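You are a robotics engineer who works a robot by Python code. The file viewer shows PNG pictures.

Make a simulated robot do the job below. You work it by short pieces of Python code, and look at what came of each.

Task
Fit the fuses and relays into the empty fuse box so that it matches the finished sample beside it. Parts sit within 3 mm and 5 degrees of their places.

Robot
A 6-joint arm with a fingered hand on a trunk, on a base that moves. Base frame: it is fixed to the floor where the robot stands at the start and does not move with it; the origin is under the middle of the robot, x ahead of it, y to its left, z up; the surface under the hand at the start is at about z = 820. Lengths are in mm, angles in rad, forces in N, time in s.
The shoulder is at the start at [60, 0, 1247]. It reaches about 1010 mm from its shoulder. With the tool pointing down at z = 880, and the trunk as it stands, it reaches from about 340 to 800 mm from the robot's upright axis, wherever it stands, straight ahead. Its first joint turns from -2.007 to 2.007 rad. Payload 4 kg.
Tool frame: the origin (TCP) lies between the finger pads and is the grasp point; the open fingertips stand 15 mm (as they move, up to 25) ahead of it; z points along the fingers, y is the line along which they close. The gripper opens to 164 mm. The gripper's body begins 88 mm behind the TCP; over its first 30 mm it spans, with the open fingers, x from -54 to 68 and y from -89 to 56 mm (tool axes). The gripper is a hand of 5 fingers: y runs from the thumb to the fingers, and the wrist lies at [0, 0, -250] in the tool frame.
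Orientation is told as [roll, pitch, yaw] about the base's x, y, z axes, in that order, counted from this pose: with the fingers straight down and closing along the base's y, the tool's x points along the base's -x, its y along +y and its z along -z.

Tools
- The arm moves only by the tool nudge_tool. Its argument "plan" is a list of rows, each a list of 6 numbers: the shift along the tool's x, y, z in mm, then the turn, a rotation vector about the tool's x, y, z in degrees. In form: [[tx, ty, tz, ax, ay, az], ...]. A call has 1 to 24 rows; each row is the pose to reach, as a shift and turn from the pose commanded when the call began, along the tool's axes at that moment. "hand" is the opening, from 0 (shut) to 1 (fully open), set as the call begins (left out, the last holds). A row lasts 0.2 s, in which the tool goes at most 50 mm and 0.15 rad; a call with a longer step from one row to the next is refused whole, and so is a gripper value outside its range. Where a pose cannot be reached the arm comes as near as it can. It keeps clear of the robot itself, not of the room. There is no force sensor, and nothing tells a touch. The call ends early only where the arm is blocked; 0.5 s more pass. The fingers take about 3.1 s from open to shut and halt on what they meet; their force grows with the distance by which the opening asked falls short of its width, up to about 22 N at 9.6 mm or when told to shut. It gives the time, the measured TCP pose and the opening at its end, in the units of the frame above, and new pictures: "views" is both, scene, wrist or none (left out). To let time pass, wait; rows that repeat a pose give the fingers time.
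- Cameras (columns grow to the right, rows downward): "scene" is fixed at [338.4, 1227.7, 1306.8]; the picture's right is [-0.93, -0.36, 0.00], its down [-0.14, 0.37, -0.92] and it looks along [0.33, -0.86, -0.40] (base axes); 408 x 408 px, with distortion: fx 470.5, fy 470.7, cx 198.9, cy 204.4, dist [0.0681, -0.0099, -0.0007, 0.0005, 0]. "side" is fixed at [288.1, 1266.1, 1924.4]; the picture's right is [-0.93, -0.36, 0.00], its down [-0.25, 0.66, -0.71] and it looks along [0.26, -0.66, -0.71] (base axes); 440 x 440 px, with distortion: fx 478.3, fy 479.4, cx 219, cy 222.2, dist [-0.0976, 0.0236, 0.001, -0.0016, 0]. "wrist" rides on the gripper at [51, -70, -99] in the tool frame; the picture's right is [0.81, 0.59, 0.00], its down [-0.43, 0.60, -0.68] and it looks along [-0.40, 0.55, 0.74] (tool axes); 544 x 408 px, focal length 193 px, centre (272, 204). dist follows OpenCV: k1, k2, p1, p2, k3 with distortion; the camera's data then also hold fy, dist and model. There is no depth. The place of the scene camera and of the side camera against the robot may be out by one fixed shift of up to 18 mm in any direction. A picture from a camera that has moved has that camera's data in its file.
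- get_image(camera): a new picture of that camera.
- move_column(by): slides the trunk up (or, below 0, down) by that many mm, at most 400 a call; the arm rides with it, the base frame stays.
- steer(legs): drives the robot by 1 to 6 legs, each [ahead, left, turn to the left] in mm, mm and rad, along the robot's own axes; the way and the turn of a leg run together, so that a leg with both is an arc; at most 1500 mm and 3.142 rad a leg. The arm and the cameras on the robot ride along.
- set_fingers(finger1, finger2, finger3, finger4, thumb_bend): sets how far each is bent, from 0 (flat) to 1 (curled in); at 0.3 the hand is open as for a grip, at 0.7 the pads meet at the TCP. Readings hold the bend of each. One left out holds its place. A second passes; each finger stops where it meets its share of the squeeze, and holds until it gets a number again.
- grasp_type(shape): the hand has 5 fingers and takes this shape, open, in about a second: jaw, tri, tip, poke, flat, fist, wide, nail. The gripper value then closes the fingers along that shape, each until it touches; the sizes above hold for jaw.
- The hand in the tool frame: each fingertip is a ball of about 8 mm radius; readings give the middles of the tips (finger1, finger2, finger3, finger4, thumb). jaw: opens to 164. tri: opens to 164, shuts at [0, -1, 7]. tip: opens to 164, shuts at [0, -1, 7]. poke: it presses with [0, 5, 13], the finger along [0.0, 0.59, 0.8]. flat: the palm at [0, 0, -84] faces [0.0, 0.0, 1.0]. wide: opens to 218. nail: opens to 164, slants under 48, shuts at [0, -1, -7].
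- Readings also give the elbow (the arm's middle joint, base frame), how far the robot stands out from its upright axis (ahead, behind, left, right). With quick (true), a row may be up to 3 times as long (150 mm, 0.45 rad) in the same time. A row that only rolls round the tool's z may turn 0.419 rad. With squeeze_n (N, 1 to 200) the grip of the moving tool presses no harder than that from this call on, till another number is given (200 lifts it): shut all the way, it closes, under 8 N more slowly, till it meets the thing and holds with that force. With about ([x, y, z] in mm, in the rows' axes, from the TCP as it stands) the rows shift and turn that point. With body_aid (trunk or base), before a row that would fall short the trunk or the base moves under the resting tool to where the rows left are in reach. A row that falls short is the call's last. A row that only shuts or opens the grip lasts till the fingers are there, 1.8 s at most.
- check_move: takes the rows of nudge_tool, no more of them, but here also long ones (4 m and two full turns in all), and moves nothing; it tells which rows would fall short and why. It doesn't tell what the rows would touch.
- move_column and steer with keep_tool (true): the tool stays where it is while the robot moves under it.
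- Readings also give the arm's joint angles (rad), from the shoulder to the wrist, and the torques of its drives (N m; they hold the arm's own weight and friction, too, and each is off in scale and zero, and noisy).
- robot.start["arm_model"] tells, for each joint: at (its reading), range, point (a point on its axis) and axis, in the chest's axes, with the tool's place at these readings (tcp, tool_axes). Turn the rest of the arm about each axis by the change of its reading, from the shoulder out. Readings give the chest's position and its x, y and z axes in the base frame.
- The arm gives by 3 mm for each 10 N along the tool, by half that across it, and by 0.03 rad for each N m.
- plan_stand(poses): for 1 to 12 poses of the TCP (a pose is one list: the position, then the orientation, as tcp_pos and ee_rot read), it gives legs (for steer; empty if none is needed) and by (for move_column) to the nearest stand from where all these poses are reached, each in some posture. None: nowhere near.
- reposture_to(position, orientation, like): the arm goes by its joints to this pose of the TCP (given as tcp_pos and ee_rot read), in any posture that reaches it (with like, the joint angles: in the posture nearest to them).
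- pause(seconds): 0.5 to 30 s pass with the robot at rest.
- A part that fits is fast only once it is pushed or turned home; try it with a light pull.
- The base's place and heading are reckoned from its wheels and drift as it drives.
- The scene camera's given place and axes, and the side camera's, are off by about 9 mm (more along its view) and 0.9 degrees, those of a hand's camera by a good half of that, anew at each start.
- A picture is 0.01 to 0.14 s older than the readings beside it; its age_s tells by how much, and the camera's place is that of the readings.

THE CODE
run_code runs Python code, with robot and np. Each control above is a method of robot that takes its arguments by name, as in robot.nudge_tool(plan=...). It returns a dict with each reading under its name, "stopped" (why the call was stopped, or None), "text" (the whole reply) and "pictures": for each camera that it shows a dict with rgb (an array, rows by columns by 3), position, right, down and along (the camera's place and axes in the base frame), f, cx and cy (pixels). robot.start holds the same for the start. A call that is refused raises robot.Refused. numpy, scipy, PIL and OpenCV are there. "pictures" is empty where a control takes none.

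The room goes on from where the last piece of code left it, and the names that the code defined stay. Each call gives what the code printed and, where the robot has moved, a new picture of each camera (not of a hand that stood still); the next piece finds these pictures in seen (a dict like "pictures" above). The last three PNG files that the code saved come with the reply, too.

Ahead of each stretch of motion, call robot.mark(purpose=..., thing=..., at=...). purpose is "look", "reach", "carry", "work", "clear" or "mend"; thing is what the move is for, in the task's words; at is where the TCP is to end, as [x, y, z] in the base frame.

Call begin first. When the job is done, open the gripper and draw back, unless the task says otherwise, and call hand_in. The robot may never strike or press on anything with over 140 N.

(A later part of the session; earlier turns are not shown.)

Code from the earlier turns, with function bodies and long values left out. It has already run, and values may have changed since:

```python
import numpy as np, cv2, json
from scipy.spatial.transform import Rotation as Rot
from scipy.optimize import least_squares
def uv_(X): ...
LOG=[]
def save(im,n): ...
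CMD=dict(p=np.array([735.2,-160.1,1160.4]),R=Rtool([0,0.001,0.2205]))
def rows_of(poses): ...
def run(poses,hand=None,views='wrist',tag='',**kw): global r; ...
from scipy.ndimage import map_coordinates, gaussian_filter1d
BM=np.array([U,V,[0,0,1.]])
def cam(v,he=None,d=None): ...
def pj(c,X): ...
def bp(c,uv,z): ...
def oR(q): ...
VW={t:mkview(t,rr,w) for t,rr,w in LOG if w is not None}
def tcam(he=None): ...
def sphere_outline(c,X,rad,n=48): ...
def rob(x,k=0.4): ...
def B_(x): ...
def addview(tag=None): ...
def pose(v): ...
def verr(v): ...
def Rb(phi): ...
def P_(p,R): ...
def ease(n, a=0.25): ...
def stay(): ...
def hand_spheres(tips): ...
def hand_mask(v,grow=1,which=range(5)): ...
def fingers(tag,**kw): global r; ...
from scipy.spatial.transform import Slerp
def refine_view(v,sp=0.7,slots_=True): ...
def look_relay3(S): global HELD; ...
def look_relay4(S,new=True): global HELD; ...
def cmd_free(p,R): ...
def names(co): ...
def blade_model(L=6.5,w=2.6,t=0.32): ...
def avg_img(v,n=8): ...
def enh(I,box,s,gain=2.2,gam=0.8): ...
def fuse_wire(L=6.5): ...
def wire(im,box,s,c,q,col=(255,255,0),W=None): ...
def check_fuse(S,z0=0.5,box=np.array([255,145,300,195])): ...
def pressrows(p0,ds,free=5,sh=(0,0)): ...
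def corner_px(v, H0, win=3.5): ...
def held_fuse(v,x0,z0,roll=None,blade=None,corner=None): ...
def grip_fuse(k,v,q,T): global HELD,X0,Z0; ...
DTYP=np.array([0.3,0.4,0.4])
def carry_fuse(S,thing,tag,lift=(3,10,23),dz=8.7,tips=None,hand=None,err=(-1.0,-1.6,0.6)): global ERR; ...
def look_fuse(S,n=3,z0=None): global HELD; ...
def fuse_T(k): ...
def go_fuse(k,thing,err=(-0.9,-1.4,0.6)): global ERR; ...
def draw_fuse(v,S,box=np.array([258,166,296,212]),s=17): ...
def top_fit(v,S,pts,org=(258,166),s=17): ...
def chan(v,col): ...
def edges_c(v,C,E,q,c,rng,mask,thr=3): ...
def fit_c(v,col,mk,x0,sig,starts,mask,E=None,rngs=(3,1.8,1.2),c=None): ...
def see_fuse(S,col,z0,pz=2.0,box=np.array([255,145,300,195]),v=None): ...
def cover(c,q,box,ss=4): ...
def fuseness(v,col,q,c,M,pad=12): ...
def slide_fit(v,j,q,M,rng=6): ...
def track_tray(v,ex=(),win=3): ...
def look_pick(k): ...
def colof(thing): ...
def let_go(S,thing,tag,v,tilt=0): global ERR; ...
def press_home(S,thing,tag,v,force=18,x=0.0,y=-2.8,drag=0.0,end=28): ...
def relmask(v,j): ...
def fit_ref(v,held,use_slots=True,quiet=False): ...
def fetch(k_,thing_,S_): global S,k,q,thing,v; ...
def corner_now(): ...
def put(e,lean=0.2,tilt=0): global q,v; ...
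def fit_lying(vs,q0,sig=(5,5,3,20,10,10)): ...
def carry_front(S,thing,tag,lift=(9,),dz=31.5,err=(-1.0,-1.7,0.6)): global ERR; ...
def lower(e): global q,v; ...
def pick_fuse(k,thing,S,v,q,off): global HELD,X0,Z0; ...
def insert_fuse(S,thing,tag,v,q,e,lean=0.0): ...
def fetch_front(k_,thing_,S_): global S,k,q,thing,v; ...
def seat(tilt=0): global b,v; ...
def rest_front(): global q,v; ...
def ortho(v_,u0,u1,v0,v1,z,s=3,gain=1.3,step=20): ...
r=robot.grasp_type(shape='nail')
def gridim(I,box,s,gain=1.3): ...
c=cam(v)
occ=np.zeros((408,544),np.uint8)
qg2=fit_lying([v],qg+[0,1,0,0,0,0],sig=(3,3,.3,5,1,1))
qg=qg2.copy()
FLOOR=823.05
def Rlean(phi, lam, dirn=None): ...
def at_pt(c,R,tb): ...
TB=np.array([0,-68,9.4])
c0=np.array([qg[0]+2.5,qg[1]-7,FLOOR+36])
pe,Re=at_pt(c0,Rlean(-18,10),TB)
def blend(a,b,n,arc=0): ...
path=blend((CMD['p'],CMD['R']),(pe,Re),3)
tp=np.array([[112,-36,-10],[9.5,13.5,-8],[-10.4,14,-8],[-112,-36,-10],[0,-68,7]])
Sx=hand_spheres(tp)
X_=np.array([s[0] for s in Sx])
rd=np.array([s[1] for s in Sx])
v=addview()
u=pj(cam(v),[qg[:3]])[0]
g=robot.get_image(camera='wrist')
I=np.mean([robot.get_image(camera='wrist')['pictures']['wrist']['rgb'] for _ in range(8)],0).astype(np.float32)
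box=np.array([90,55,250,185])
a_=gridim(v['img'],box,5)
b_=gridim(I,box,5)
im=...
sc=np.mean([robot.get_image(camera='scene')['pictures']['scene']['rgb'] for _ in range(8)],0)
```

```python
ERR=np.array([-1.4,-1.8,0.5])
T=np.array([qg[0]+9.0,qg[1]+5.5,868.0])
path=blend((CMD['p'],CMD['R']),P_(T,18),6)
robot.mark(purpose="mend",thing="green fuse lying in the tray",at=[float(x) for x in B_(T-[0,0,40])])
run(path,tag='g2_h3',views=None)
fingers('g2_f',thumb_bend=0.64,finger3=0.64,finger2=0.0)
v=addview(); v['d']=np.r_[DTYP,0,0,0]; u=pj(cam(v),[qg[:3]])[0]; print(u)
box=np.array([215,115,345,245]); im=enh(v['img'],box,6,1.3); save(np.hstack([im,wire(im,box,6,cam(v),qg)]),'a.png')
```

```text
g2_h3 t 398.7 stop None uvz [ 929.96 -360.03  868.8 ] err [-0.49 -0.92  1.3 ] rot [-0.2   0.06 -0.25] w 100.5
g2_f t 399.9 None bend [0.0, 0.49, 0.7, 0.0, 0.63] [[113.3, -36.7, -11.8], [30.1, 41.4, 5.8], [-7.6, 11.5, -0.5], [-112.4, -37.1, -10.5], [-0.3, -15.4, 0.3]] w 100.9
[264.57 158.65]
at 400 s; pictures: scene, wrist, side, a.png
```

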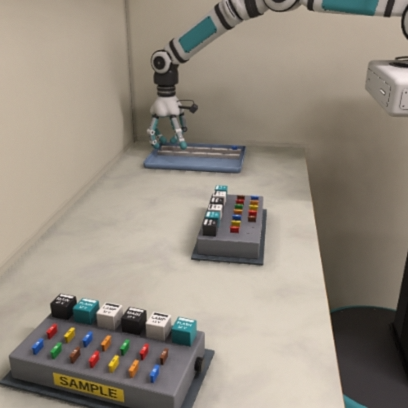

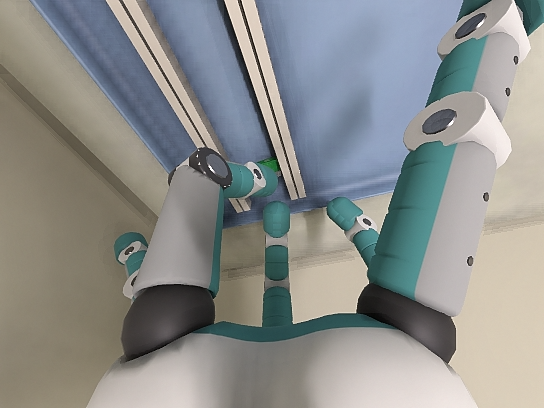

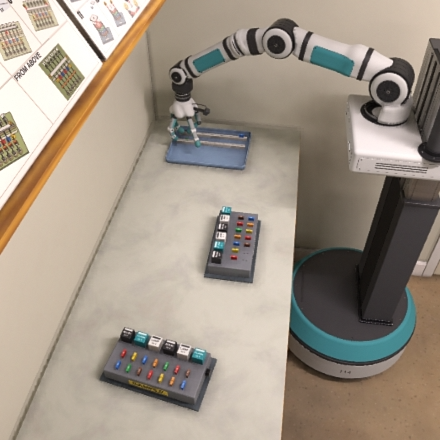

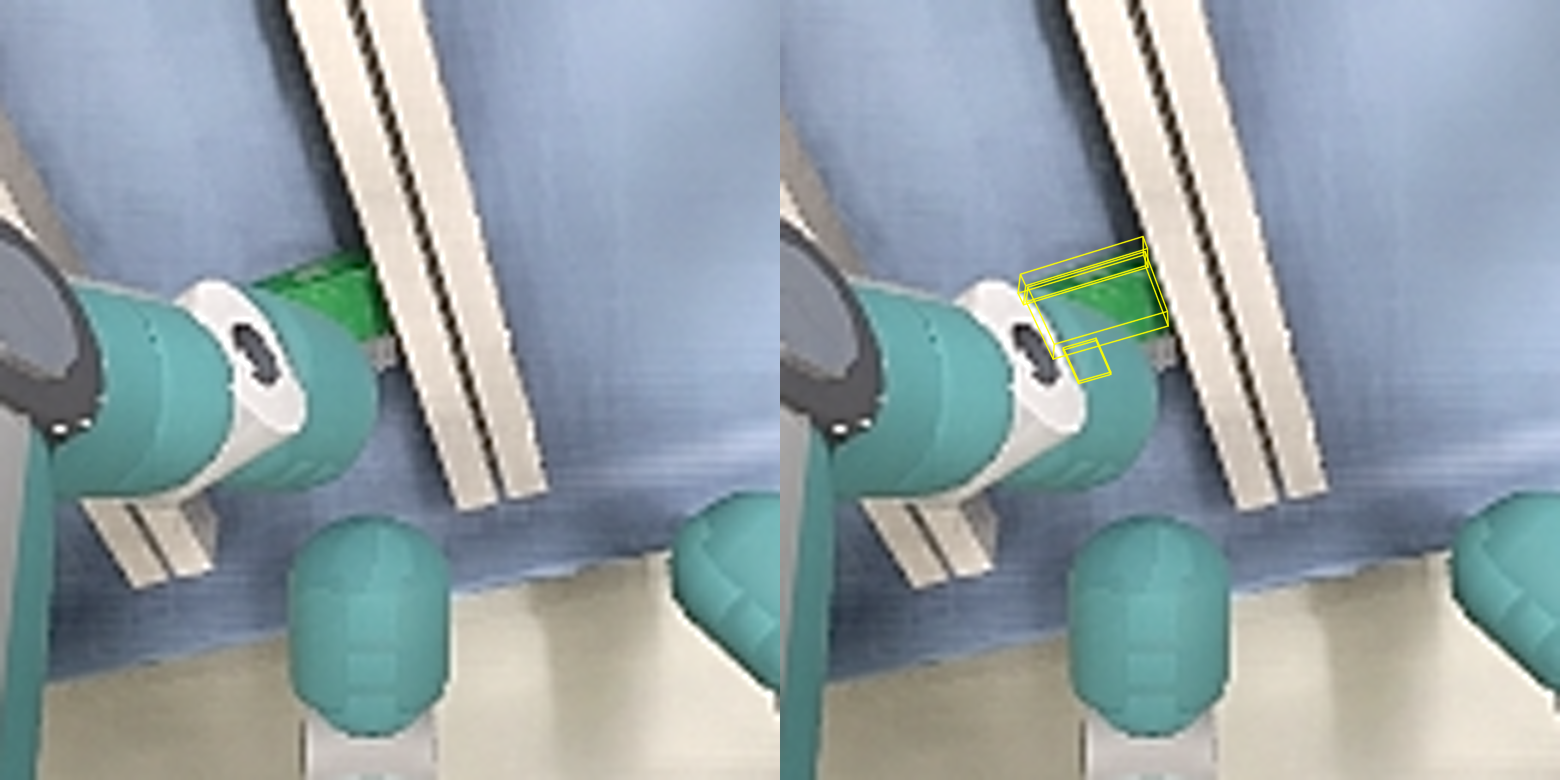

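```python
for tag,rr,pic in LOG[-7:]: print(tag,rr['time'],rr['shape'],rr['gripper_width'],rr['bend'],rr['fingertips'])
print()
for i,(tag,rr,pic) in enumerate(LOG):
    if rr.get('shape')=='fingers' and i<len(LOG)-7 and (LOG[i-1][1].get('shape')!='fingers' or tag.startswith(('m','bB'))):
        for j in(i-1,i,i+1): print(' ' if j!=i else '*',LOG[j][0],LOG[j][1]['time'],LOG[j][1]['bend'],LOG[j][1]['fingertips'])
print(r['text'])
I=robot.get_image(camera='wrist')['pictures']['wrist']['rgb']; box=np.array([215,135,385,275]); save(np.hstack([enh(v['img'],box,4,1.2),enh(I.astype(np.float32),box,4,1.2)]),'a.png')
```

```text
7, -29.7, 4.5], [26.3, 16.2, 9.4], [-9.5, 2.7, -1.2], [-90.6, -29.4, 4.7], [0.2, -6.0, -1.7]]
* m3 62.3 [0.27, 0.51, 0.72, 0.26, 0.67] [[88.7, -29.7, 4.5], [28.6, 37.5, 6.8], [-6.6, 6.9, -0.9], [-90.6, -29.4, 4.7], [0.2, -3.5, -2.3]]
  m4 63.3 [0.27, 0.51, 0.72, 0.26, 0.67] [[88.7, -29.7, 4.5], [28.6, 37.5, 6.8], [-6.6, 6.9, -0.9], [-90.6, -29.4, 4.7], [0.2, -3.5, -2.3]]
  m3 62.3 [0.27, 0.51, 0.72, 0.26, 0.67] [[88.7, -29.7, 4.5], [28.6, 37.5, 6.8], [-6.6, 6.9, -0.9], [-90.6, -29.4, 4.7], [0.2, -3.5, -2.3]]
* m4 63.3 [0.27, 0.51, 0.72, 0.26, 0.67] [[88.7, -29.7, 4.5], [28.6, 37.5, 6.8], [-6.6, 6.9, -0.9], [-90.6, -29.4, 4.7], [0.2, -3.5, -2.3]]
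  m5 68.4 [0.27, 0.51, 0.72, 0.26, 0.67] [[88.7, -29.7, 4.5], [28.6, 37.5, 6.8], [-6.6, 6.9, -0.9], [-90.6, -29.4, 4.7], [0.2, -3.5, -2.3]]
  m4 63.3 [0.27, 0.51, 0.72, 0.26, 0.67] [[88.7, -29.7, 4.5], [28.6, 37.5, 6.8], [-6.6, 6.9, -0.9], [-90.6, -29.4, 4.7], [0.2, -3.5, -2.3]]
* m5 68.4 [0.27, 0.51, 0.72, 0.26, 0.67] [[88.7, -29.7, 4.5], [28.6, 37.5, 6.8], [-6.6, 6.9, -0.9], [-90.6, -29.4, 4.7], [0.2, -3.5, -2.3]]
  m6 69.5 [0.02, 0.61, 0.62, 0.08, 0.57] [[110.9, -36.3, -10.0], [16.4, 20.8, 6.3], [-14.8, 20.2, 6.7], [-110.7, -35.4, -10.2], [-0.1, -36.5, 7.3]]
  m5 68.4 [0.27, 0.51, 0.72, 0.26, 0.67] [[88.7, -29.7, 4.5], [28.6, 37.5, 6.8], [-6.6, 6.9, -0.9], [-90.6, -29.4, 4.7], [0.2, -3.5, -2.3]]
* m6 69.5 [0.02, 0.61, 0.62, 0.08, 0.57] [[110.9, -36.3, -10.0], [16.4, 20.8, 6.3], [-14.8, 20.2, 6.7], [-110.7, -35.4, -10.2], [-0.1, -36.5, 7.3]]
  m7 70.6 [0.01, 0.62, 0.62, 0.05, 0.56] [[110.9, -36.3, -10.0], [14.4, 19.9, 6.8], [-14.8, 20.2, 6.7], [-110.7, -35.4, -10.2], [-0.1, -36.5, 7.3]]
  m6 69.5 [0.02, 0.61, 0.62, 0.08, 0.57] [[110.9, -36.3, -10.0], [16.4, 20.8, 6.3], [-14.8, 20.2, 6.7], [-110.7, -35.4, -10.2], [-0.1, -36.5, 7.3]]
* m7 70.6 [0.01, 0.62, 0.62, 0.05, 0.56] [[110.9, -36.3, -10.0], [14.4, 19.9, 6.8], [-14.8, 20.2, 6.7], [-110.7, -35.4, -10.2], [-0.1, -36.5, 7.3]]
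  m8 71.8 [0.01, 0.63, 0.64, 0.05, 0.62] [[110.9, -36.3, -10.0], [8.8, 14.8, 10.6], [-8.9, 15.2, 10.7], [-110.7, -35.4, -10.2], [0.6, -23.8, 7.6]]
  m7 70.6 [0.01, 0.62, 0.62, 0.05, 0.56] [[110.9, -36.3, -10.0], [14.4, 19.9, 6.8], [-14.8, 20.2, 6.7], [-110.7, -35.4, -10.2], [-0.1, -36.5, 7.3]]
* m8 71.8 [0.01, 0.63, 0.64, 0.05, 0.62] [[110.9, -36.3, -10.0], [8.8, 14.8, 10.6], [-8.9, 15.2, 10.7], [-110.7, -35.4, -10.2], [0.6, -23.8, 7.6]]
  tA_t2 74.3 [0.01, 0.63, 0.63, 0.05, 0.62] [[110.9, -36.3, -10.0], [9.5, 15.2, 11.9], [-8.9, 15.2, 10.7], [-110.7, -35.4, -10.2], [0.3, -24.1, 6.4]]
  bB_m4 137.3 [0.27, 0.62, 0.71, 0.27, 0.66] [[88.7, -30.2, 4.2], [17.8, 14.9, 7.5], [-15.0, 1.5, 1.1], [-88.5, -28.6, 4.8], [-0.2, -7.6, 0.8]]
* bB_m5 138.2 [0.06, 0.62, 0.71, 0.09, 0.59] [[110.9, -36.7, -10.8], [17.8, 14.9, 7.5], [-16.2, 2.5, 1.2], [-109.7, -36.2, -8.4], [0.2, -30.6, 6.9]]
  bB_m6 139.3 [0.02, 0.62, 0.7, 0.06, 0.59] [[110.9, -36.7, -10.8], [17.8, 14.9, 7.5], [-16.3, 5.0, 1.7], [-111.0, -36.4, -10.9], [0.2, -30.6, 6.9]]
  bB_m5 138.2 [0.06, 0.62, 0.71, 0.09, 0.59] [[110.9, -36.7, -10.8], [17.8, 14.9, 7.5], [-16.2, 2.5, 1.2], [-109.7, -36.2, -8.4], [0.2, -30.6, 6.9]]
* bB_m6 139.3 [0.02, 0.62, 0.7, 0.06, 0.59] [[110.9, -36.7, -10.8], [17.8, 14.9, 7.5], [-16.3, 5.0, 1.7], [-111.0, -36.4, -10.9], [0.2, -30.6, 6.9]]
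  bB_m7 140.6 [0.02, 0.62, 0.7, 0.06, 0.59] [[110.9, -36.7, -10.8], [17.8, 14.9, 7.5], [-15.7, 3.0, 2.0], [-111.0, -36.4, -10.9], [0.2, -30.6, 6.9]]
  bB_m6 139.3 [0.02, 0.62, 0.7, 0.06, 0.59] [[110.9, -36.7, -10.8], [17.8, 14.9, 7.5], [-16.3, 5.0, 1.7], [-111.0, -36.4, -10.9], [0.2, -30.6, 6.9]]
* bB_m7 140.6 [0.02, 0.62, 0.7, 0.06, 0.59] [[110.9, -36.7, -10.8], [17.8, 14.9, 7.5], [-15.7, 3.0, 2.0], [-111.0, -36.4, -10.9], [0.2, -30.6, 6.9]]
  bB_m8 142.0 [0.02, 0.62, 0.7, 0.06, 0.59] [[110.9, -36.7, -10.8], [19.2, 13.7, 8.0], [-15.7, 3.0, 2.0], [-111.0, -36.4, -10.9], [0.2, -30.6, 6.9]]
  bB_m7 140.6 [0.02, 0.62, 0.7, 0.06, 0.59] [[110.9, -36.7, -10.8], [17.8, 14.9, 7.5], [-15.7, 3.0, 2.0], [-111.0, -36.4, -10.9], [0.2, -30.6, 6.9]]
* bB_m8 142.0 [0.02, 0.62, 0.7, 0.06, 0.59] [[110.9, -36.7, -10.8], [19.2, 13.7, 8.0], [-15.7, 3.0, 2.0], [-111.0, -36.4, -10.9], [0.2, -30.6, 6.9]]
  bB_m9 143.3 [0.02, 0.51, 0.7, 0.06, 0.59] [[110.9, -36.7, -10.8], [33.1, 33.5, 8.8], [-13.5, 5.1, 1.2], [-111.0, -36.4, -10.9], [0.2, -30.6, 6.9]]
  bB_m8 142.0 [0.02, 0.62, 0.7, 0.06, 0.59] [[110.9, -36.7, -10.8], [19.2, 13.7, 8.0], [-15.7, 3.0, 2.0], [-111.0, -36.4, -10.9], [0.2, -30.6, 6.9]]
* bB_m9 143.3 [0.02, 0.51, 0.7, 0.06, 0.59] [[110.9, -36.7, -10.8], [33.1, 33.5, 8.8], [-13.5, 5.1, 1.2], [-111.0, -36.4, -10.9], [0.2, -30.6, 6.9]]
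  bB_m10 144.9 [0.02, 0.5, 0.71, 0.06, 0.59] [[110.9, -36.7, -10.8], [29.0, 40.1, 6.9], [-5.6, 8.9, 2.3], [-111.0, -36.4, -10.9], [0.2, -30.6, 6.9]]
  bB_m9 143.3 [0.02, 0.51, 0.7, 0.06, 0.59] [[110.9, -36.7, -10.8], [33.1, 33.5, 8.8], [-13.5, 5.1, 1.2], [-111.0, -36.4, -10.9], [0.2, -30.6, 6.9]]
* bB_m10 144.9 [0.02, 0.5, 0.71, 0.06, 0.59] [[110.9, -36.7, -10.8], [29.0, 40.1, 6.9], [-5.6, 8.9, 2.3], [-111.0, -36.4, -10.9], [0.2, -30.6, 6.9]]
  bB_m11 149.2 [0.2, 0.7, 0.67, 0.23, 0.7] [[97.1, -31.3, 2.1], [8.1, 3.2, 6.1], [-2.6, 4.6, 9.1], [-93.6, -30.1, 3.4], [-0.1, -4.8, 7.2]]
  b2_t 300.3 [0.28, 0.71, 0.71, 0.27, 0.67] [[88.5, -29.0, 4.5], [5.8, 7.0, 4.1], [-6.3, 6.4, 4.4], [-88.3, -29.1, 5.1], [-0.6, -8.0, 4.4]]
* b2_tf 301.3 [0.08, 0.71, 0.71, 0.27, 0.67] [[110.0, -36.3, -10.2], [5.8, 7.0, 4.1], [-6.3, 6.4, 4.4], [-88.3, -29.1, 5.1], [-0.6, -8.0, 4.4]]
  b2_p 302.4 [0.07, 0.71, 0.71, 0.27, 0.67] [[111.3, -35.2, -9.0], [5.8, 7.0, 4.1], [-6.3, 6.4, 4.4], [-88.3, -29.1, 5.1], [-0.6, -8.0, 4.4]]
  o1_t 319.0 [0.17, 0.7, 0.7, 0.27, 0.68] [[98.8, -31.3, -0.1], [6.1, 7.3, 5.0], [-5.5, 6.9, 4.4], [-88.9, -29.3, 5.5], [-0.3, -7.2, 5.7]]
* o1_tf 319.9 [0.13, 0.7, 0.7, 0.27, 0.68] [[104.0, -33.5, -3.3], [6.1, 7.3, 5.0], [-5.5, 6.9, 4.4], [-88.9, -29.3, 5.5], [-0.3, -7.2, 5.7]]
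  o1_tf2 320.8 [0.12, 0.7, 0.7, 0.27, 0.68] [[105.4, -34.5, -4.1], [6.1, 7.3, 5.0], [-5.5, 6.9, 4.4], [-88.9, -29.3, 5.5], [-0.3, -7.2, 5.7]]
  y1_t 339.5 [0.27, 0.7, 0.7, 0.27, 0.68] [[88.4, -28.5, 4.9], [6.4, 6.6, 5.1], [-6.3, 7.1, 4.5], [-89.7, -28.7, 5.2], [0.3, -7.2, 4.7]]
* y1_tf 340.4 [0.09, 0.7, 0.7, 0.27, 0.69] [[110.3, -36.6, -10.0], [6.4, 6.6, 5.1], [-6.3, 7.1, 4.5], [-89.7, -28.7, 5.2], [0.3, -7.2, 4.7]]
  y1_p 341.5 [0.1, 0.7, 0.7, 0.27, 0.69] [[108.4, -35.1, -9.0], [6.4, 6.6, 5.1], [-6.3, 7.1, 4.5], [-89.7, -28.7, 5.2], [0.3, -7.2, 4.7]]
  r2_t 359.7 [0.17, 0.7, 0.7, 0.27, 0.68] [[99.3, -32.3, -0.1], [6.0, 6.5, 5.3], [-5.7, 6.3, 4.5], [-88.8, -28.9, 5.3], [-0.1, -8.3, 4.6]]
* r2_tf 360.6 [0.12, 0.71, 0.71, 0.27, 0.68] [[104.7, -34.1, -4.3], [6.0, 6.5, 5.3], [-5.7, 6.3, 4.5], [-88.8, -28.9, 5.3], [-0.1, -8.3, 4.6]]
  r2_p 361.9 [0.1, 0.71, 0.71, 0.27, 0.68] [[107.1, -34.7, -5.4], [6.0, 6.5, 5.3], [-5.7, 6.3, 4.5], [-88.8, -28.9, 5.3], [-0.1, -8.3, 4.6]]
  n2_t 379.3 [0.27, 0.7, 0.7, 0.27, 0.69] [[89.1, -29.4, 4.9], [6.1, 7.1, 5.5], [-5.9, 6.9, 5.5], [-89.6, -28.8, 5.1], [-0.3, -7.2, 5.5]]
* n2_tf 380.2 [0.1, 0.7, 0.7, 0.27, 0.69] [[109.6, -35.2, -8.1], [6.1, 7.1, 5.5], [-5.9, 6.9, 5.5], [-89.6, -28.8, 5.1], [-0.3, -7.2, 5.5]]
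  n2_p 381.3 [0.03, 0.7, 0.7, 0.27, 0.69] [[111.1, -35.7, -11.0], [6.1, 7.1, 5.5], [-5.9, 6.9, 5.5], [-89.6, -28.8, 5.1], [-0.3, -7.2, 5.5]]
time: 399.9
tcp_pos: [986.2, -148.6, 868.6]
ee_rot: [-0.001, -0.002, -1.042]
gripper_width: 100.9
shape: fingers
bend: [0.0, 0.49, 0.7, 0.0, 0.63]
fingertips: [[113.3, -36.7, -11.8], [30.1, 41.4, 5.8], [-7.6, 11.5, -0.5], [-112.4, -37.1, -10.5], [-0.3, -15.4, 0.3]]
joint angles: [0.288, 1.279, 0.0, 0.876, -0.003, 0.984, -0.593]
joint torques: [0.39, -27.09, 0.29, -9.28, -0.1, 0.08, -0.03]
elbow: [625.2, -124.0, 1310.3]
trunk travel left (down, up): [-775.0, 215.0]
robot x, y, heading: [216.7, -113.4, 0.224]
stands out: [805.0, 342.0, 308.0, 331.0]
chest position: [220.0, -113.4, 1246.3]
chest axes: [[0.9761, 0.2175, -0.0024], [-0.2175, 0.9761, 0.0], [0.0023, 0.0006, 1.0]]
at 400 s; pictures: a.png
```

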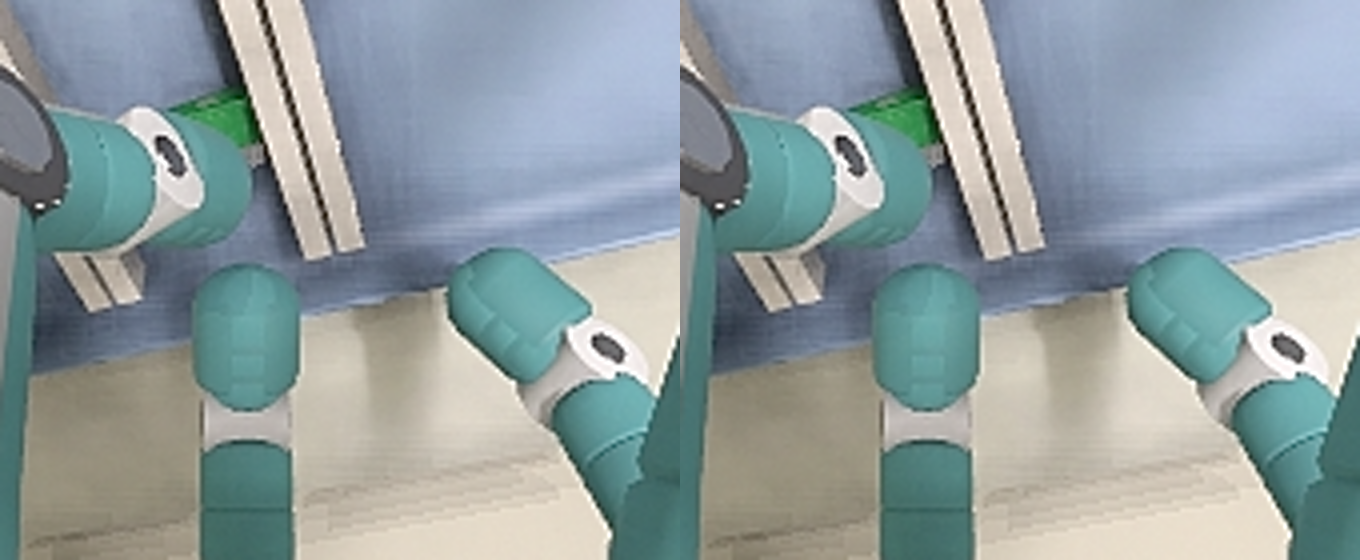

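```python
for tag,rr,pic in LOG[-7:]: print(tag,rr['time'],rr['shape'],rr['gripper_width'],rr['bend'],rr['fingertips'])
for tag,rr,pic in LOG:
    if tag in('m3','m6','m7','m8','bB_m5','bB_m9'): print(tag,[l for l in rr['text'].split('\n') if not l.split(':')[0] in('tcp_pos','ee_rot','joint angles','joint torques','elbow','stands out','chest position','chest axes','trunk travel left (down, up)','robot x, y, heading','fingertips')])
```

```text
n2_u 387.6 tri 20.1 [0.0, 0.65, 0.65, 0.0, 0.65] [[110.9, -36.1, -8.1], [10.9, 15.8, 7.0], [-11.8, 14.9, 6.8], [-112.4, -37.1, -10.5], [0.1, -19.1, 7.0]]
g2_up 388.5 tri 20.1 [0.0, 0.65, 0.65, 0.0, 0.65] [[110.9, -36.1, -8.1], [10.9, 15.8, 7.0], [-11.1, 15.3, 7.4], [-112.4, -37.1, -10.5], [0.1, -19.1, 7.0]]
g2_h 394.1 nail 19.0 [0.0, 0.71, 0.71, 0.0, 0.59] [[113.3, -36.7, -11.8], [9.5, 13.5, -8.2], [-10.4, 14.0, -7.8], [-112.4, -37.1, -10.5], [-0.1, -17.5, -7.1]]
g2_h2 395.8 nail 19.0 [0.0, 0.71, 0.71, 0.0, 0.6] [[113.3, -36.7, -11.8], [9.5, 13.5, -8.2], [-10.4, 14.0, -7.8], [-112.4, -37.1, -10.5], [-0.1, -17.5, -7.1]]
g2_th 397.0 fingers 100.6 [0.0, 0.71, 0.71, 0.0, 0.37] [[113.3, -36.7, -11.8], [9.5, 13.5, -8.2], [-10.4, 14.0, -7.8], [-112.4, -37.1, -10.5], [-0.1, -57.1, 1.7]]
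g2_h3 398.7 fingers 100.5 [0.0, 0.71, 0.71, 0.0, 0.38] [[113.3, -36.7, -11.8], [9.5, 13.5, -8.2], [-10.4, 14.0, -7.8], [-112.4, -37.1, -10.5], [-0.3, -56.1, 2.6]]
g2_f 399.9 fingers 100.9 [0.0, 0.49, 0.7, 0.0, 0.63] [[113.3, -36.7, -11.8], [30.1, 41.4, 5.8], [-7.6, 11.5, -0.5], [-112.4, -37.1, -10.5], [-0.3, -15.4, 0.3]]
m3 ['time: 62.3', 'gripper_width: 77.9', 'shape: fingers', 'bend: [0.27, 0.51, 0.72, 0.26, 0.67]']
m6 ['time: 69.5', 'gripper_width: 97.5', 'shape: fingers', 'bend: [0.02, 0.61, 0.62, 0.08, 0.57]']
m7 ['time: 70.6', 'gripper_width: 97.6', 'shape: fingers', 'bend: [0.01, 0.62, 0.62, 0.05, 0.56]', "joints allow a turn about the tool's z of: [1.745, -4.189]"]
m8 ['time: 71.8', 'gripper_width: 98.1', 'shape: fingers', 'bend: [0.01, 0.63, 0.64, 0.05, 0.62]']
bB_m5 ['time: 138.2', 'gripper_width: 97.3', 'shape: fingers', 'bend: [0.06, 0.62, 0.71, 0.09, 0.59]']
bB_m9 ['time: 143.3', 'gripper_width: 97.7', 'shape: fingers', 'bend: [0.02, 0.51, 0.7, 0.06, 0.59]']
at 400 s; pictures: none, as the robot has not moved
```

```python
save(ortho(v,820,1090,-540,-400,820,s=3,gain=1.2,step=20),'b.png')
fingers('g2_f2',thumb_bend=0.35,finger2=0.72)
if r['fingertips'][4][1]>-74: fingers('g2_f3',thumb_bend=0.35,finger2=0.72)
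v=addview(); v['d']=np.r_[DTYP,0,0,0]
I=np.mean([robot.get_image(camera='wrist')['pictures']['wrist']['rgb'] for _ in range(6)],0).astype(np.float32)
box=np.array([70,25,230,185]); im=gridim(I,box,6)
cv2.polylines(im,[((sphere_outline(tcam(),v['tips'][4],8)-box[:2]+.5)*6).astype(np.int32)],True,(255,0,0),1); save(im,'a.png')
```

```text
g2_f2 t 401.2 None bend [0.0, 0.54, 0.64, 0.0, 0.37] [[113.3, -36.7, -11.8], [23.1, 31.4, 11.3], [-12.3, 15.5, 6.1], [-112.4, -37.1, -10.5], [0.1, -82.3, 6.2]] w 108.0
at 401 s; pictures: scene, wrist, side, b.png, a.png
```

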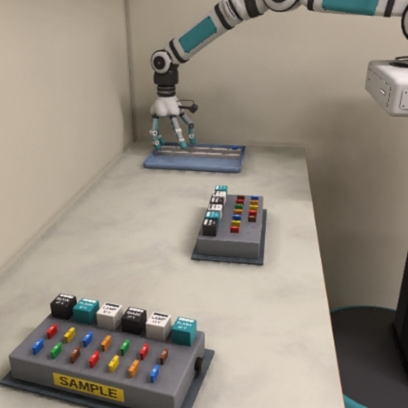

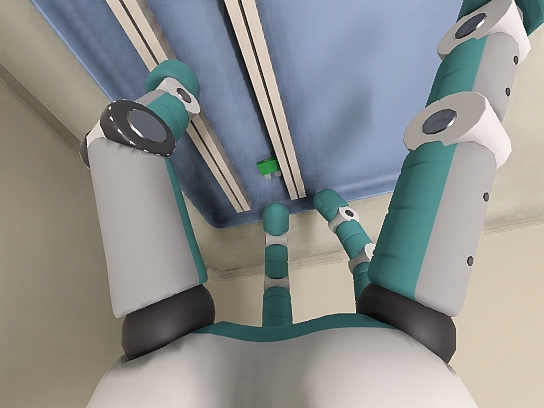

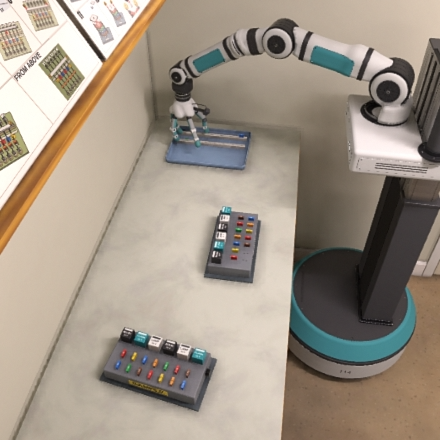

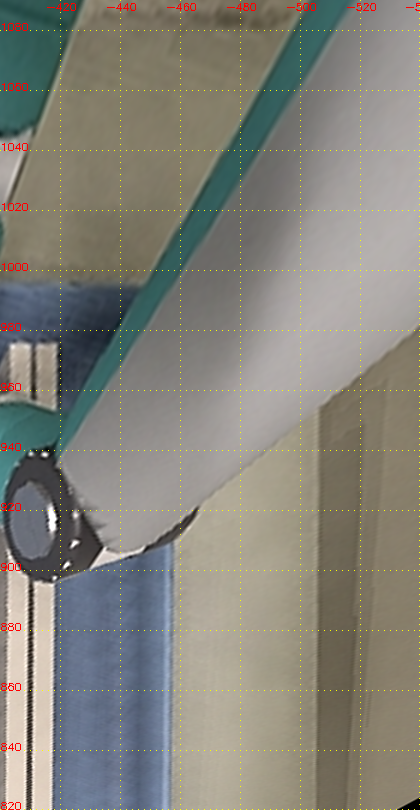

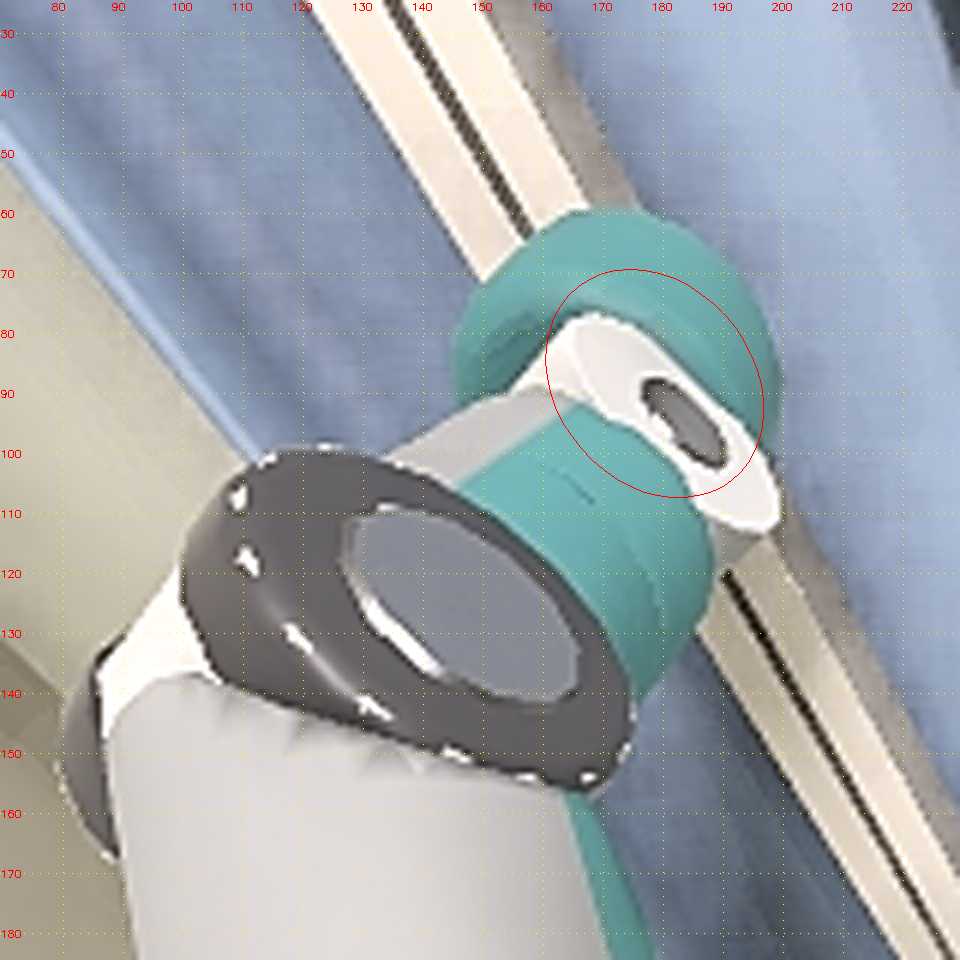

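```python
def tip_fit(I,cen,angs,r0=12,r1=36):
    T_=I[...,1]*1.0-I[...,0]*0.6-I[...,2]*0.4; pts=[]
    for a in np.radians(angs):
        rr=np.arange(r0,r1,.25); P=np.array(cen)+np.outer(rr,[np.cos(a),-np.sin(a)])
        pr=map_coordinates(T_,[P[:,1],P[:,0]],order=1); g_=gaussian_filter1d(pr,3,order=1); pts.append(P[g_.argmin()])
    pts=np.array(pts); c=tcam(); d=np.c_[(pts-[271.5,203.5])/c[2],np.ones(len(pts))]@c[1]; d/=np.linalg.norm(d,axis=1)[:,None]
    f=lambda x:np.linalg.norm(np.cross(np.array([0,x[0],x[1]])-c[0],d),axis=1)-x[2]
    s=least_squares(f,[-85,6,10]); return s.x,s.fun,pts
for angs in(range(0,185,8),range(30,160,8),range(60,140,8)):
    x,e,pts=tip_fit(I,(172,87),list(angs)); print(x,np.abs(e).max())
print(v['tips'][4])
v['avg']=I; v['img']=I
c=cam(v); occ=np.zeros((408,544),np.uint8)
cv2.fillConvexPoly(occ,pj(c,[[880,-358,835],[962,-358,835],[962,-340,835],[880,-340,835]]).round().astype(np.int32),1); v['occ']=cv2.dilate(occ,np.ones((3,3),np.uint8))>0
qg2=fit_lying([v],qg,sig=(3,3,.3,5,1,1))
box=np.array([250,148,290,185]); im=enh(I,box,16,1.7); save(np.hstack([im,wire(im,box,16,c,qg2)]),'b.png')
save(np.hstack([ortho(v,860,990,-420,-330,835,s=6,gain=1.1,step=10),ortho(v,860,990,-420,-330,823,s=6,gain=1.1,step=10)]),'a.png')
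```

```text
[-82.5    2.42  11.89] 0.856785528738218
[-82.31   3.84  11.92] 0.5460840261039426
[-83.46   7.01  10.84] 0.11491655284009994
[  0.1 -82.3   6.2]
[ 921.68 -365.42  825.5   -89.55   88.07    0.83] 24 0.09507061394952111 [0.21 0.27 0.3  1.57 0.95 0.99]
at 401 s; pictures: b.png, a.png
```

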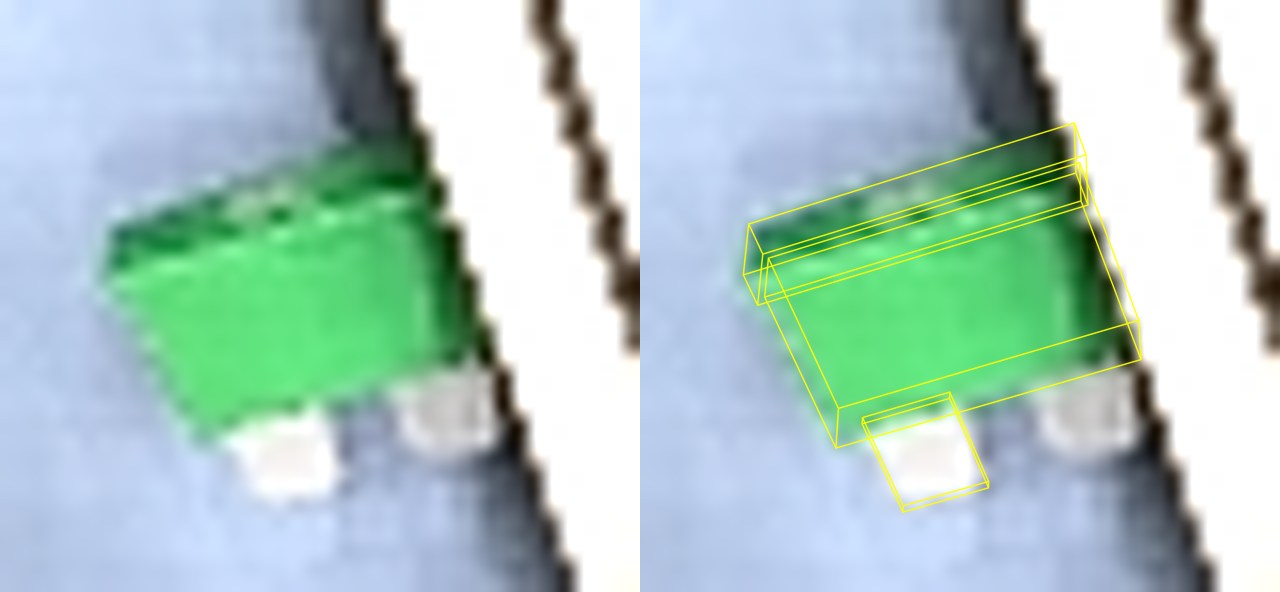

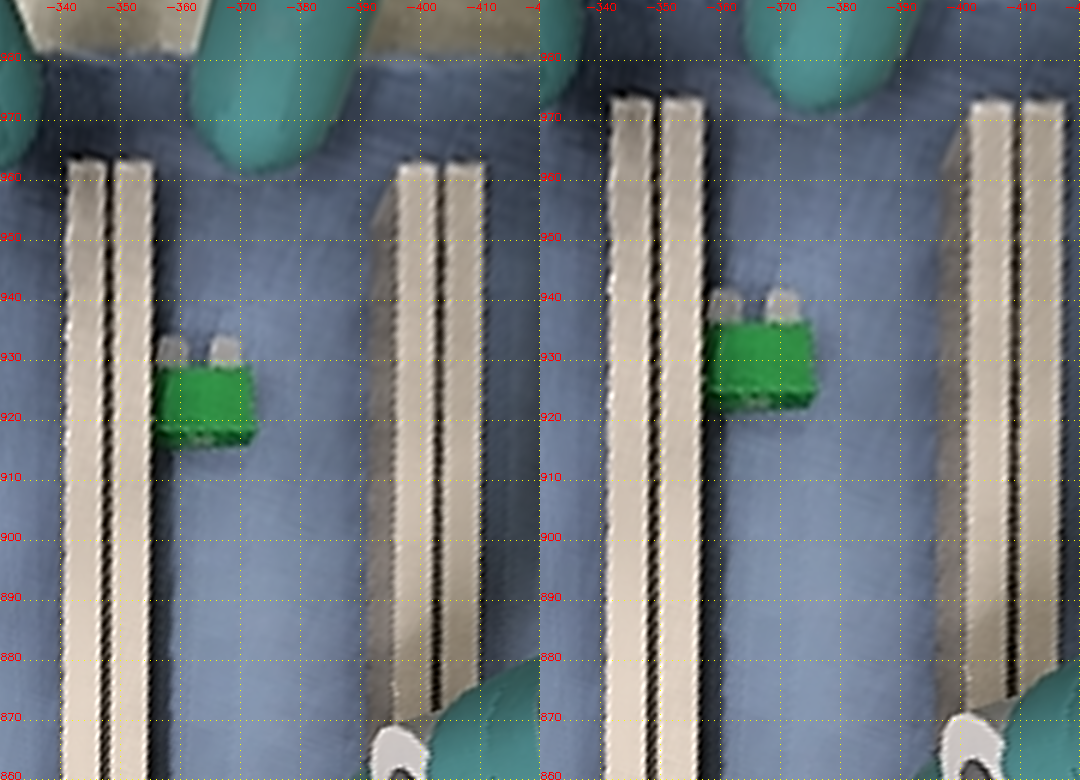

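```python
fingers('g2_f3',finger2=0.73,finger3=0.73)
tp=np.array(r['fingertips']); qg=(qg+qg2)/2
TB=tp[4]+[0,-1.0,0]          # thumb ball in the tool frame
def hand_room(c,R,tp,label=''):
    Sx=hand_spheres(tp); X_=np.array([s[0] for s in Sx]); rd=np.array([s[1] for s in Sx])+1
    body=np.array([[x,y,z] for x in(-54,68) for y in(-89,56) for z in(-88,-135)]+[[55*np.cos(a),55*np.sin(a),-250] for a in np.arange(0,6.28,.5)])
    X=(X_-TB)@R.T+c; Bd=(body-TB)@R.T+c; oth=np.arange(len(X))<108
    print(label,'min v',round(min((X[:,1]-rd).min(),Bd[:,1].min())),'max u',round((X[:,0]+rd).max()),'others low',round((X[oth,2]-rd[oth]).min()-FLOOR,1),'body low',round(Bd[:,2].min()-FLOOR),'wrist',(R@(np.array([0,0,-250])-TB)+c).round())
for ph in range(-40,-141,-10): hand_room(np.array([922,-375,FLOOR+13]),Rlean(ph,12),tp,ph)
for lam in(12,25,40,55): hand_room(np.array([922,-369-(lam-12)*.45,FLOOR+9+(lam-12)*.3]),Rlean(-90,lam),tp,'lam %d'%lam)
```

```text
g2_f3 t 402.5 None bend [0.0, 0.69, 0.73, 0.0, 0.37] [[113.3, -36.7, -11.8], [7.8, 9.4, 5.6], [-2.3, 0.4, 2.9], [-112.4, -37.1, -10.5], [-0.2, -82.8, 5.7]] w 108.4
-40 min v -499 max u 1039 others low 22.1 body low 104 wrist [ 944. -393. 1104.]
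-50 min v -499 max u 1048 others low 22.1 body low 104 wrist [ 941. -397. 1104.]
-60 min v -503 max u 1053 others low 22.1 body low 104 wrist [ 937. -400. 1104.]
-70 min v -504 max u 1055 others low 22.1 body low 104 wrist [ 932. -402. 1104.]
-80 min v -500 max u 1053 others low 22.1 body low 104 wrist [ 927. -403. 1104.]
-90 min v -498 max u 1047 others low 22.1 body low 104 wrist [ 922. -404. 1104.]
-100 min v -502 max u 1038 others low 22.1 body low 104 wrist [ 917. -403. 1104.]
-110 min v -509 max u 1026 others low 22.1 body low 104 wrist [ 912. -402. 1104.]
-120 min v -511 max u 1011 others low 22.1 body low 104 wrist [ 908. -400. 1104.]
-130 min v -509 max u 993 others low 22.1 body low 104 wrist [ 904. -397. 1104.]
-140 min v -503 max u 974 others low 22.1 body low 104 wrist [ 900. -394. 1104.]
lam 12 min v -492 max u 1047 others low 18.1 body low 100 wrist [ 922. -398. 1100.]
lam 25 min v -482 max u 1047 others low 36.5 body low 96 wrist [ 922. -343. 1103.]
lam 40 min v -466 max u 1047 others low 49.0 body low 86 wrist [ 922. -281. 1090.]
lam 55 min v -453 max u 1047 others low 58.5 body low 71 wrist [ 922. -227. 1060.]
at 402 s; pictures: scene, wrist, side
```

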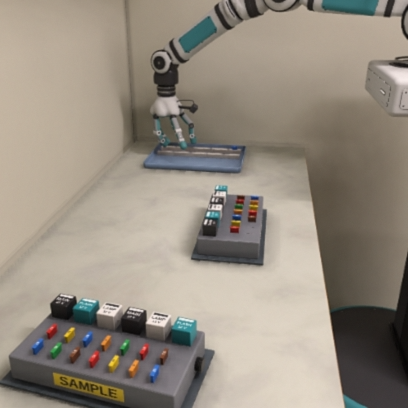

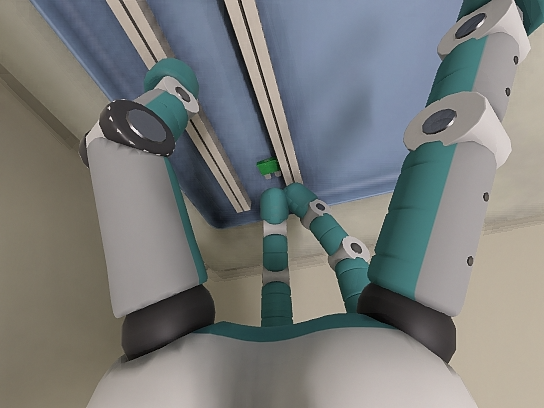

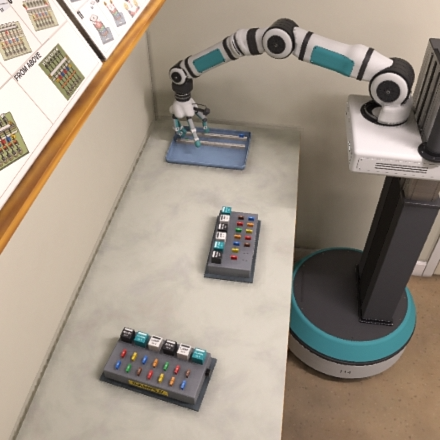

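```python
def extent(c,R,tp):
    Sx=hand_spheres(tp); X_=np.array([s[0] for s in Sx]); rd=np.array([s[1] for s in Sx])+1
    body=np.array([[60*np.cos(a),60*np.sin(a),z] for a in np.arange(0,6.28,.4) for z in(-88,-135,-250)]+[[x,y,z] for x in(35,68) for y in(-89,-55) for z in(-88,-120)])
    X=np.vstack([(X_-TB)@R.T+c,(body-TB)@R.T+c]); rd=np.r_[rd,np.zeros(len(body))]; oth=np.ones(len(X),bool); oth[108:135]=False
    return (X[:,1]-rd).min(),(X[:,0]+rd).max(),(X[oth,2]-rd[oth]).min()-FLOOR
def ball_now():
    R=BM@CMD['R']; return BM@CMD['p']+ERR+R@TB,R
ERR=np.array([-1.2,-1.9,0.6])
c0,R_=ball_now(); c1=np.array([qg[0]+4,qg[1]-6,FLOOR+20.5]); n=9; seq=[]
for s_ in ease(n,0.22):
    c=c0+(c1-c0)*s_; c[1]+=26*np.sin(np.pi*min(1,s_**0.8))**0.8 if s_<0.999 else 0; c[2]=c0[2]+(c1[2]-c0[2])*s_**4
    seq.append((c,Rlean(18-58*s_,28*s_)))
for c,R_ in seq: print(c.round(1),np.round(extent(c,R_,tp)))
print([np.round(extent(np.array([925,-379,FLOOR+12]),Rlean(ph,28),tp)).tolist() for ph in range(-40,-141,-10)])
path=[at_pt(c,R_,TB) for c,R_ in seq]; rw=np.array(rows_of(path)); print(robot.check_move(plan=rows_of(path))['text'])
print([round(np.linalg.norm(Rot.from_matrix(a[1].T@b[1]).as_rotvec()),3) for a,b in zip(stay()+path,path)])
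```

```text
[ 852.3 -378.9  862.4] [-486.  991.   31.]
[ 860.4 -367.2  862.4] [-482.  996.   35.]
[ 871.2 -358.5  862.3] [-481. 1000.   42.]
[ 881.9 -354.6  861.8] [-483. 1008.   48.]
[ 892.6 -354.4  860.4] [-485. 1015.   53.]
[ 903.3 -357.2  857.5] [-487. 1020.   55.]
[ 914.  -362.6  852.3] [-489. 1023.   52.]
[ 922.2 -368.7  846.1] [-490. 1030.   48.]
[ 924.9 -371.9  843.6] [-491. 1035.   46.]
[[-498.0, 1035.0, 37.0], [-488.0, 1045.0, 37.0], [-475.0, 1051.0, 37.0], [-476.0, 1055.0, 37.0], [-476.0, 1054.0, 37.0], [-481.0, 1050.0, 37.0], [-485.0, 1043.0, 37.0], [-486.0, 1032.0, 37.0], [-484.0, 1018.0, 37.0], [-489.0, 1018.0, 37.0], [-499.0, 1018.0, 37.0]]
every row is in reach
fingertips at the last pose, as now bent (base frame): [[1065.0, -76.0, 880.0], [1060.0, -193.0, 887.0], [1048.0, -198.0, 886.0], [961.0, -277.0, 880.0], [984.0, -162.0, 844.0]]
[np.float64(0.04), np.float64(0.121), np.float64(0.16), np.float64(0.16), np.float64(0.16), np.float64(0.16), np.float64(0.16), np.float64(0.121), np.float64(0.04)]
at 402 s; pictures: scene, wrist, side
```

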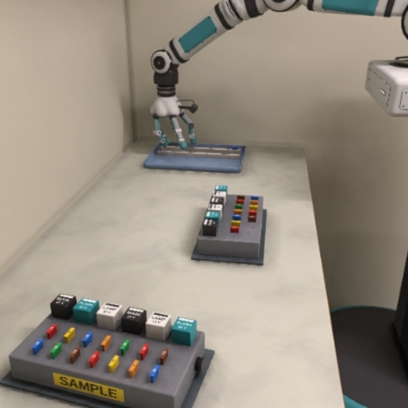

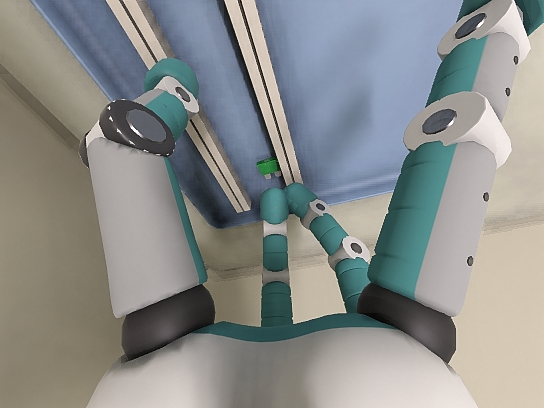

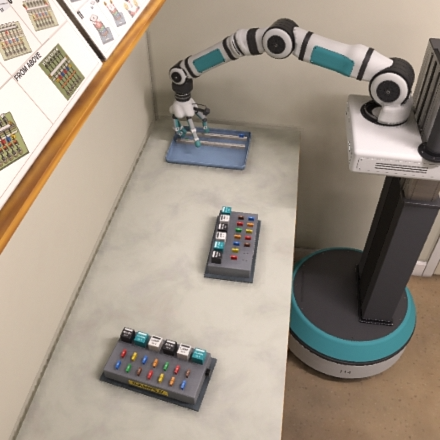

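```python
RT=FLOOR+12; VA,VB,UE=-348.8,-403.8,962.0
def fit_rails(v,d0=None,ex=None,quiet=False):
    # view pose in the tray's frame, from the two grooves and the rails' ends
    I=v.get('avg',v['img']); G=I.mean(2); Wm=I[...,0]-0.6*I[...,2]; M=hand_mask(v,5)|((I[...,1]>1.25*I[...,0])&(I[...,1]>0.97*I[...,2]))
    M=cv2.dilate(M.astype(np.uint8),np.ones((5,5),np.uint8))>0; d=np.r_[DTYP,0,0,0] if d0 is None else np.array(d0,float); dp=d.copy()
    A=[(np.array([u,vv,RT]),1,0) for vv in(VA,VB) for u in np.arange(780,958,2.5)]+[(np.array([UE,vv+e,RT]),0,1) for vv in(VA,VB) for e in(-5.5,-4.2,-3,3,4.2,5.5)]
    for rng in(5,2.5,1.5):
        c=cam(v,None,d); O=[]
        for X,ax,kind in A:
            if (X-c[0])@c[1][2]<30: continue
            ss=np.arange(-rng-1,rng+1.01,.1); Q=np.tile(X,(len(ss),1)); Q[:,ax]+=ss; P=pj(c,Q)
            if P.min()<2 or P[:,0].max()>541 or P[:,1].max()>405 or M[P[:,1].round().astype(int),P[:,0].round().astype(int)].any(): continue
            pr=map_coordinates(Wm if kind else G,[P[:,1],P[:,0]],order=1); g_=gaussian_filter1d(pr,5,order=1) if kind else -gaussian_filter1d(pr,6,order=2)
            g_[np.abs(ss)>rng]=0; j=g_.argmin()
            if g_[j]<(-0.8 if kind else -0.15) and abs(ss[j])<rng-.05: O.append((P[j],ax,X[ax]))
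        P=np.array([o[0] for o in O]); ax=np.array([o[1] for o in O]); val=np.array([o[2] for o in O])
        f=lambda y:np.r_[rob(bp(cam(v,None,y),P,RT)[np.arange(len(P)),ax]-val,.4)/.25,(y-dp)/[2,3,1,.0015,.0015,.015]]
        s=least_squares(f,d,x_scale=[1,1,1,.01,.01,.01]); d=s.x
    v['d']=d; sg=np.sqrt(np.diag(np.linalg.pinv(s.jac.T@s.jac)))
    if not quiet: print(' rails: n',(ax==1).sum(),(val==VB).sum(),(ax==0).sum(),'d',d[:3],np.degrees(d[3:]),'sig',sg[:3],'rms %.2f'%(np.sqrt(2*s.cost/len(s.fun))*.25),'err',*verr(v))
def rail_occ(v):
    c=cam(v); occ=np.zeros((408,544),np.uint8); vv=VA if c[0][1]>VA-7.5 else VB
    if c[0][1]>VA-7.5 or c[0][1]<VB+7.5: cv2.fillConvexPoly(occ,pj(c,[[890,vv-7.5,RT],[UE,vv-7.5,RT],[UE,vv+7.5,RT],[890,vv+7.5,RT]]).round().astype(np.int32),1)
    v['occ']=cv2.dilate(occ,np.ones((3,3),np.uint8))>0
def look_tray2(q=None,half=42,s=9,n=6,gain=1.5):
    v=addview(); v['avg']=np.mean([robot.get_image(camera='wrist')['pictures']['wrist']['rgb'] for _ in range(n)],0).astype(np.float32); v['img']=v['avg']
    fit_rails(v); rail_occ(v); p,R=pose(v); v['ball']=p+R@TB; print(' ball',v['ball'],'h %.1f'%(v['ball'][2]-FLOOR),'tip',v['tips'][4],'tq',r['joint torques'])
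    if q is not None: draw_tray(v,q,half,s,gain)
    return v
def draw_tray(v,q,half=42,s=9,gain=1.5):
    c=cam(v); u=pj(c,[q[:3]-oR(q)[:,2]*8])[0]; u=np.clip(u,half,[544-half,408-half]); box=np.r_[u-half,u-half].astype(int)+[0,0,2*half,2*half]; im=enh(v['img'],box,s,gain)
    im2=wire(im,box,s,c,q); W=[(np.array([890,vv+e,z]),np.array([UE,vv+e,z])) for vv in(VA,VB) for e,z in((-7.5,RT),(7.5,RT),(0,RT),(7.5,FLOOR))]
    im2=wire(im2,box,s,c,np.zeros(6),(255,0,255),W); cv2.polylines(im2,[((sphere_outline(c,v['ball'],8)-box[:2]+.5)*s).astype(np.int32)],True,(255,0,0),1)
    v['box']=box; save(np.hstack([im,im2]),'a.png')
for t in('g2_h','g2_f2'): fit_rails(VW[t]); rail_occ(VW[t])
qg=fit_lying([VW['g2_h'],VW['g2_f2']],qg,sig=(3,3,.3,5,1,1))
c0,R_=ball_now(); c1=np.array([qg[0]+4,qg[1]-6,FLOOR+20.5]); n=11; seq=[]
for s_ in ease(n,0.18):
    c=c0+(c1-c0)*s_; c[1]+=20*np.sin(np.pi*min(1,s_**0.8))**0.8 if s_<0.999 else 0; c[2]=c0[2]+(c1[2]-c0[2])*s_**4
    seq.append((c,Rlean(18-58*s_,28*s_)))
assert min(extent(c,R_,tp)[0] for c,R_ in seq)>-495
path=[at_pt(c,R_,TB) for c,R_ in seq]
robot.mark(purpose="mend",thing="green fuse lying in the tray",at=[float(x) for x in path[-1][0]-[0,0,8]])
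run(path,tag='g2_a'); v=look_tray2(qg)
```

```text
rails: n 95 31 6 d [0.94 0.69 0.72] [-0.    0.    0.55] sig [0.25 0.09 0.24] rms 0.09 err [-1.27 -3.17  0.91] [0.14 0.06 0.57]
 rails: n 93 42 11 d [-0.48 -0.5   0.02] [0.   0.03 0.55] sig [0.2  0.06 0.16] rms 0.09 err [-0.99 -1.97  1.55] [-0.15  0.04  0.24]
[ 920.81 -366.41  825.43  -88.98   87.59    0.85] 51 0.10511212294858428 [0.16 0.2  0.27 0.85 0.88 0.98]
g2_a t 405.2 stop None uvz [ 980.05 -417.85  886.8 ] err [-0.72 -1.66 -0.52] rot [ 0.02  0.11 -0.06] w 108.4
 rails: n 39 22 12 d [-0.38  1.11  0.47] [0.   0.01 0.6 ] sig [0.13 0.13 0.19] rms 0.07 err [-0.36 -0.92  1.  ] [-0.    0.11  0.54]
 ball [ 925.15 -371.94  844.05] h 21.0 tip [ -0.2 -82.8   5.7] tq [0.16, -26.69, 0.33, -8.99, -0.22, -0.32, 0.03]
at 405 s; pictures: scene, wrist, side, a.png
```

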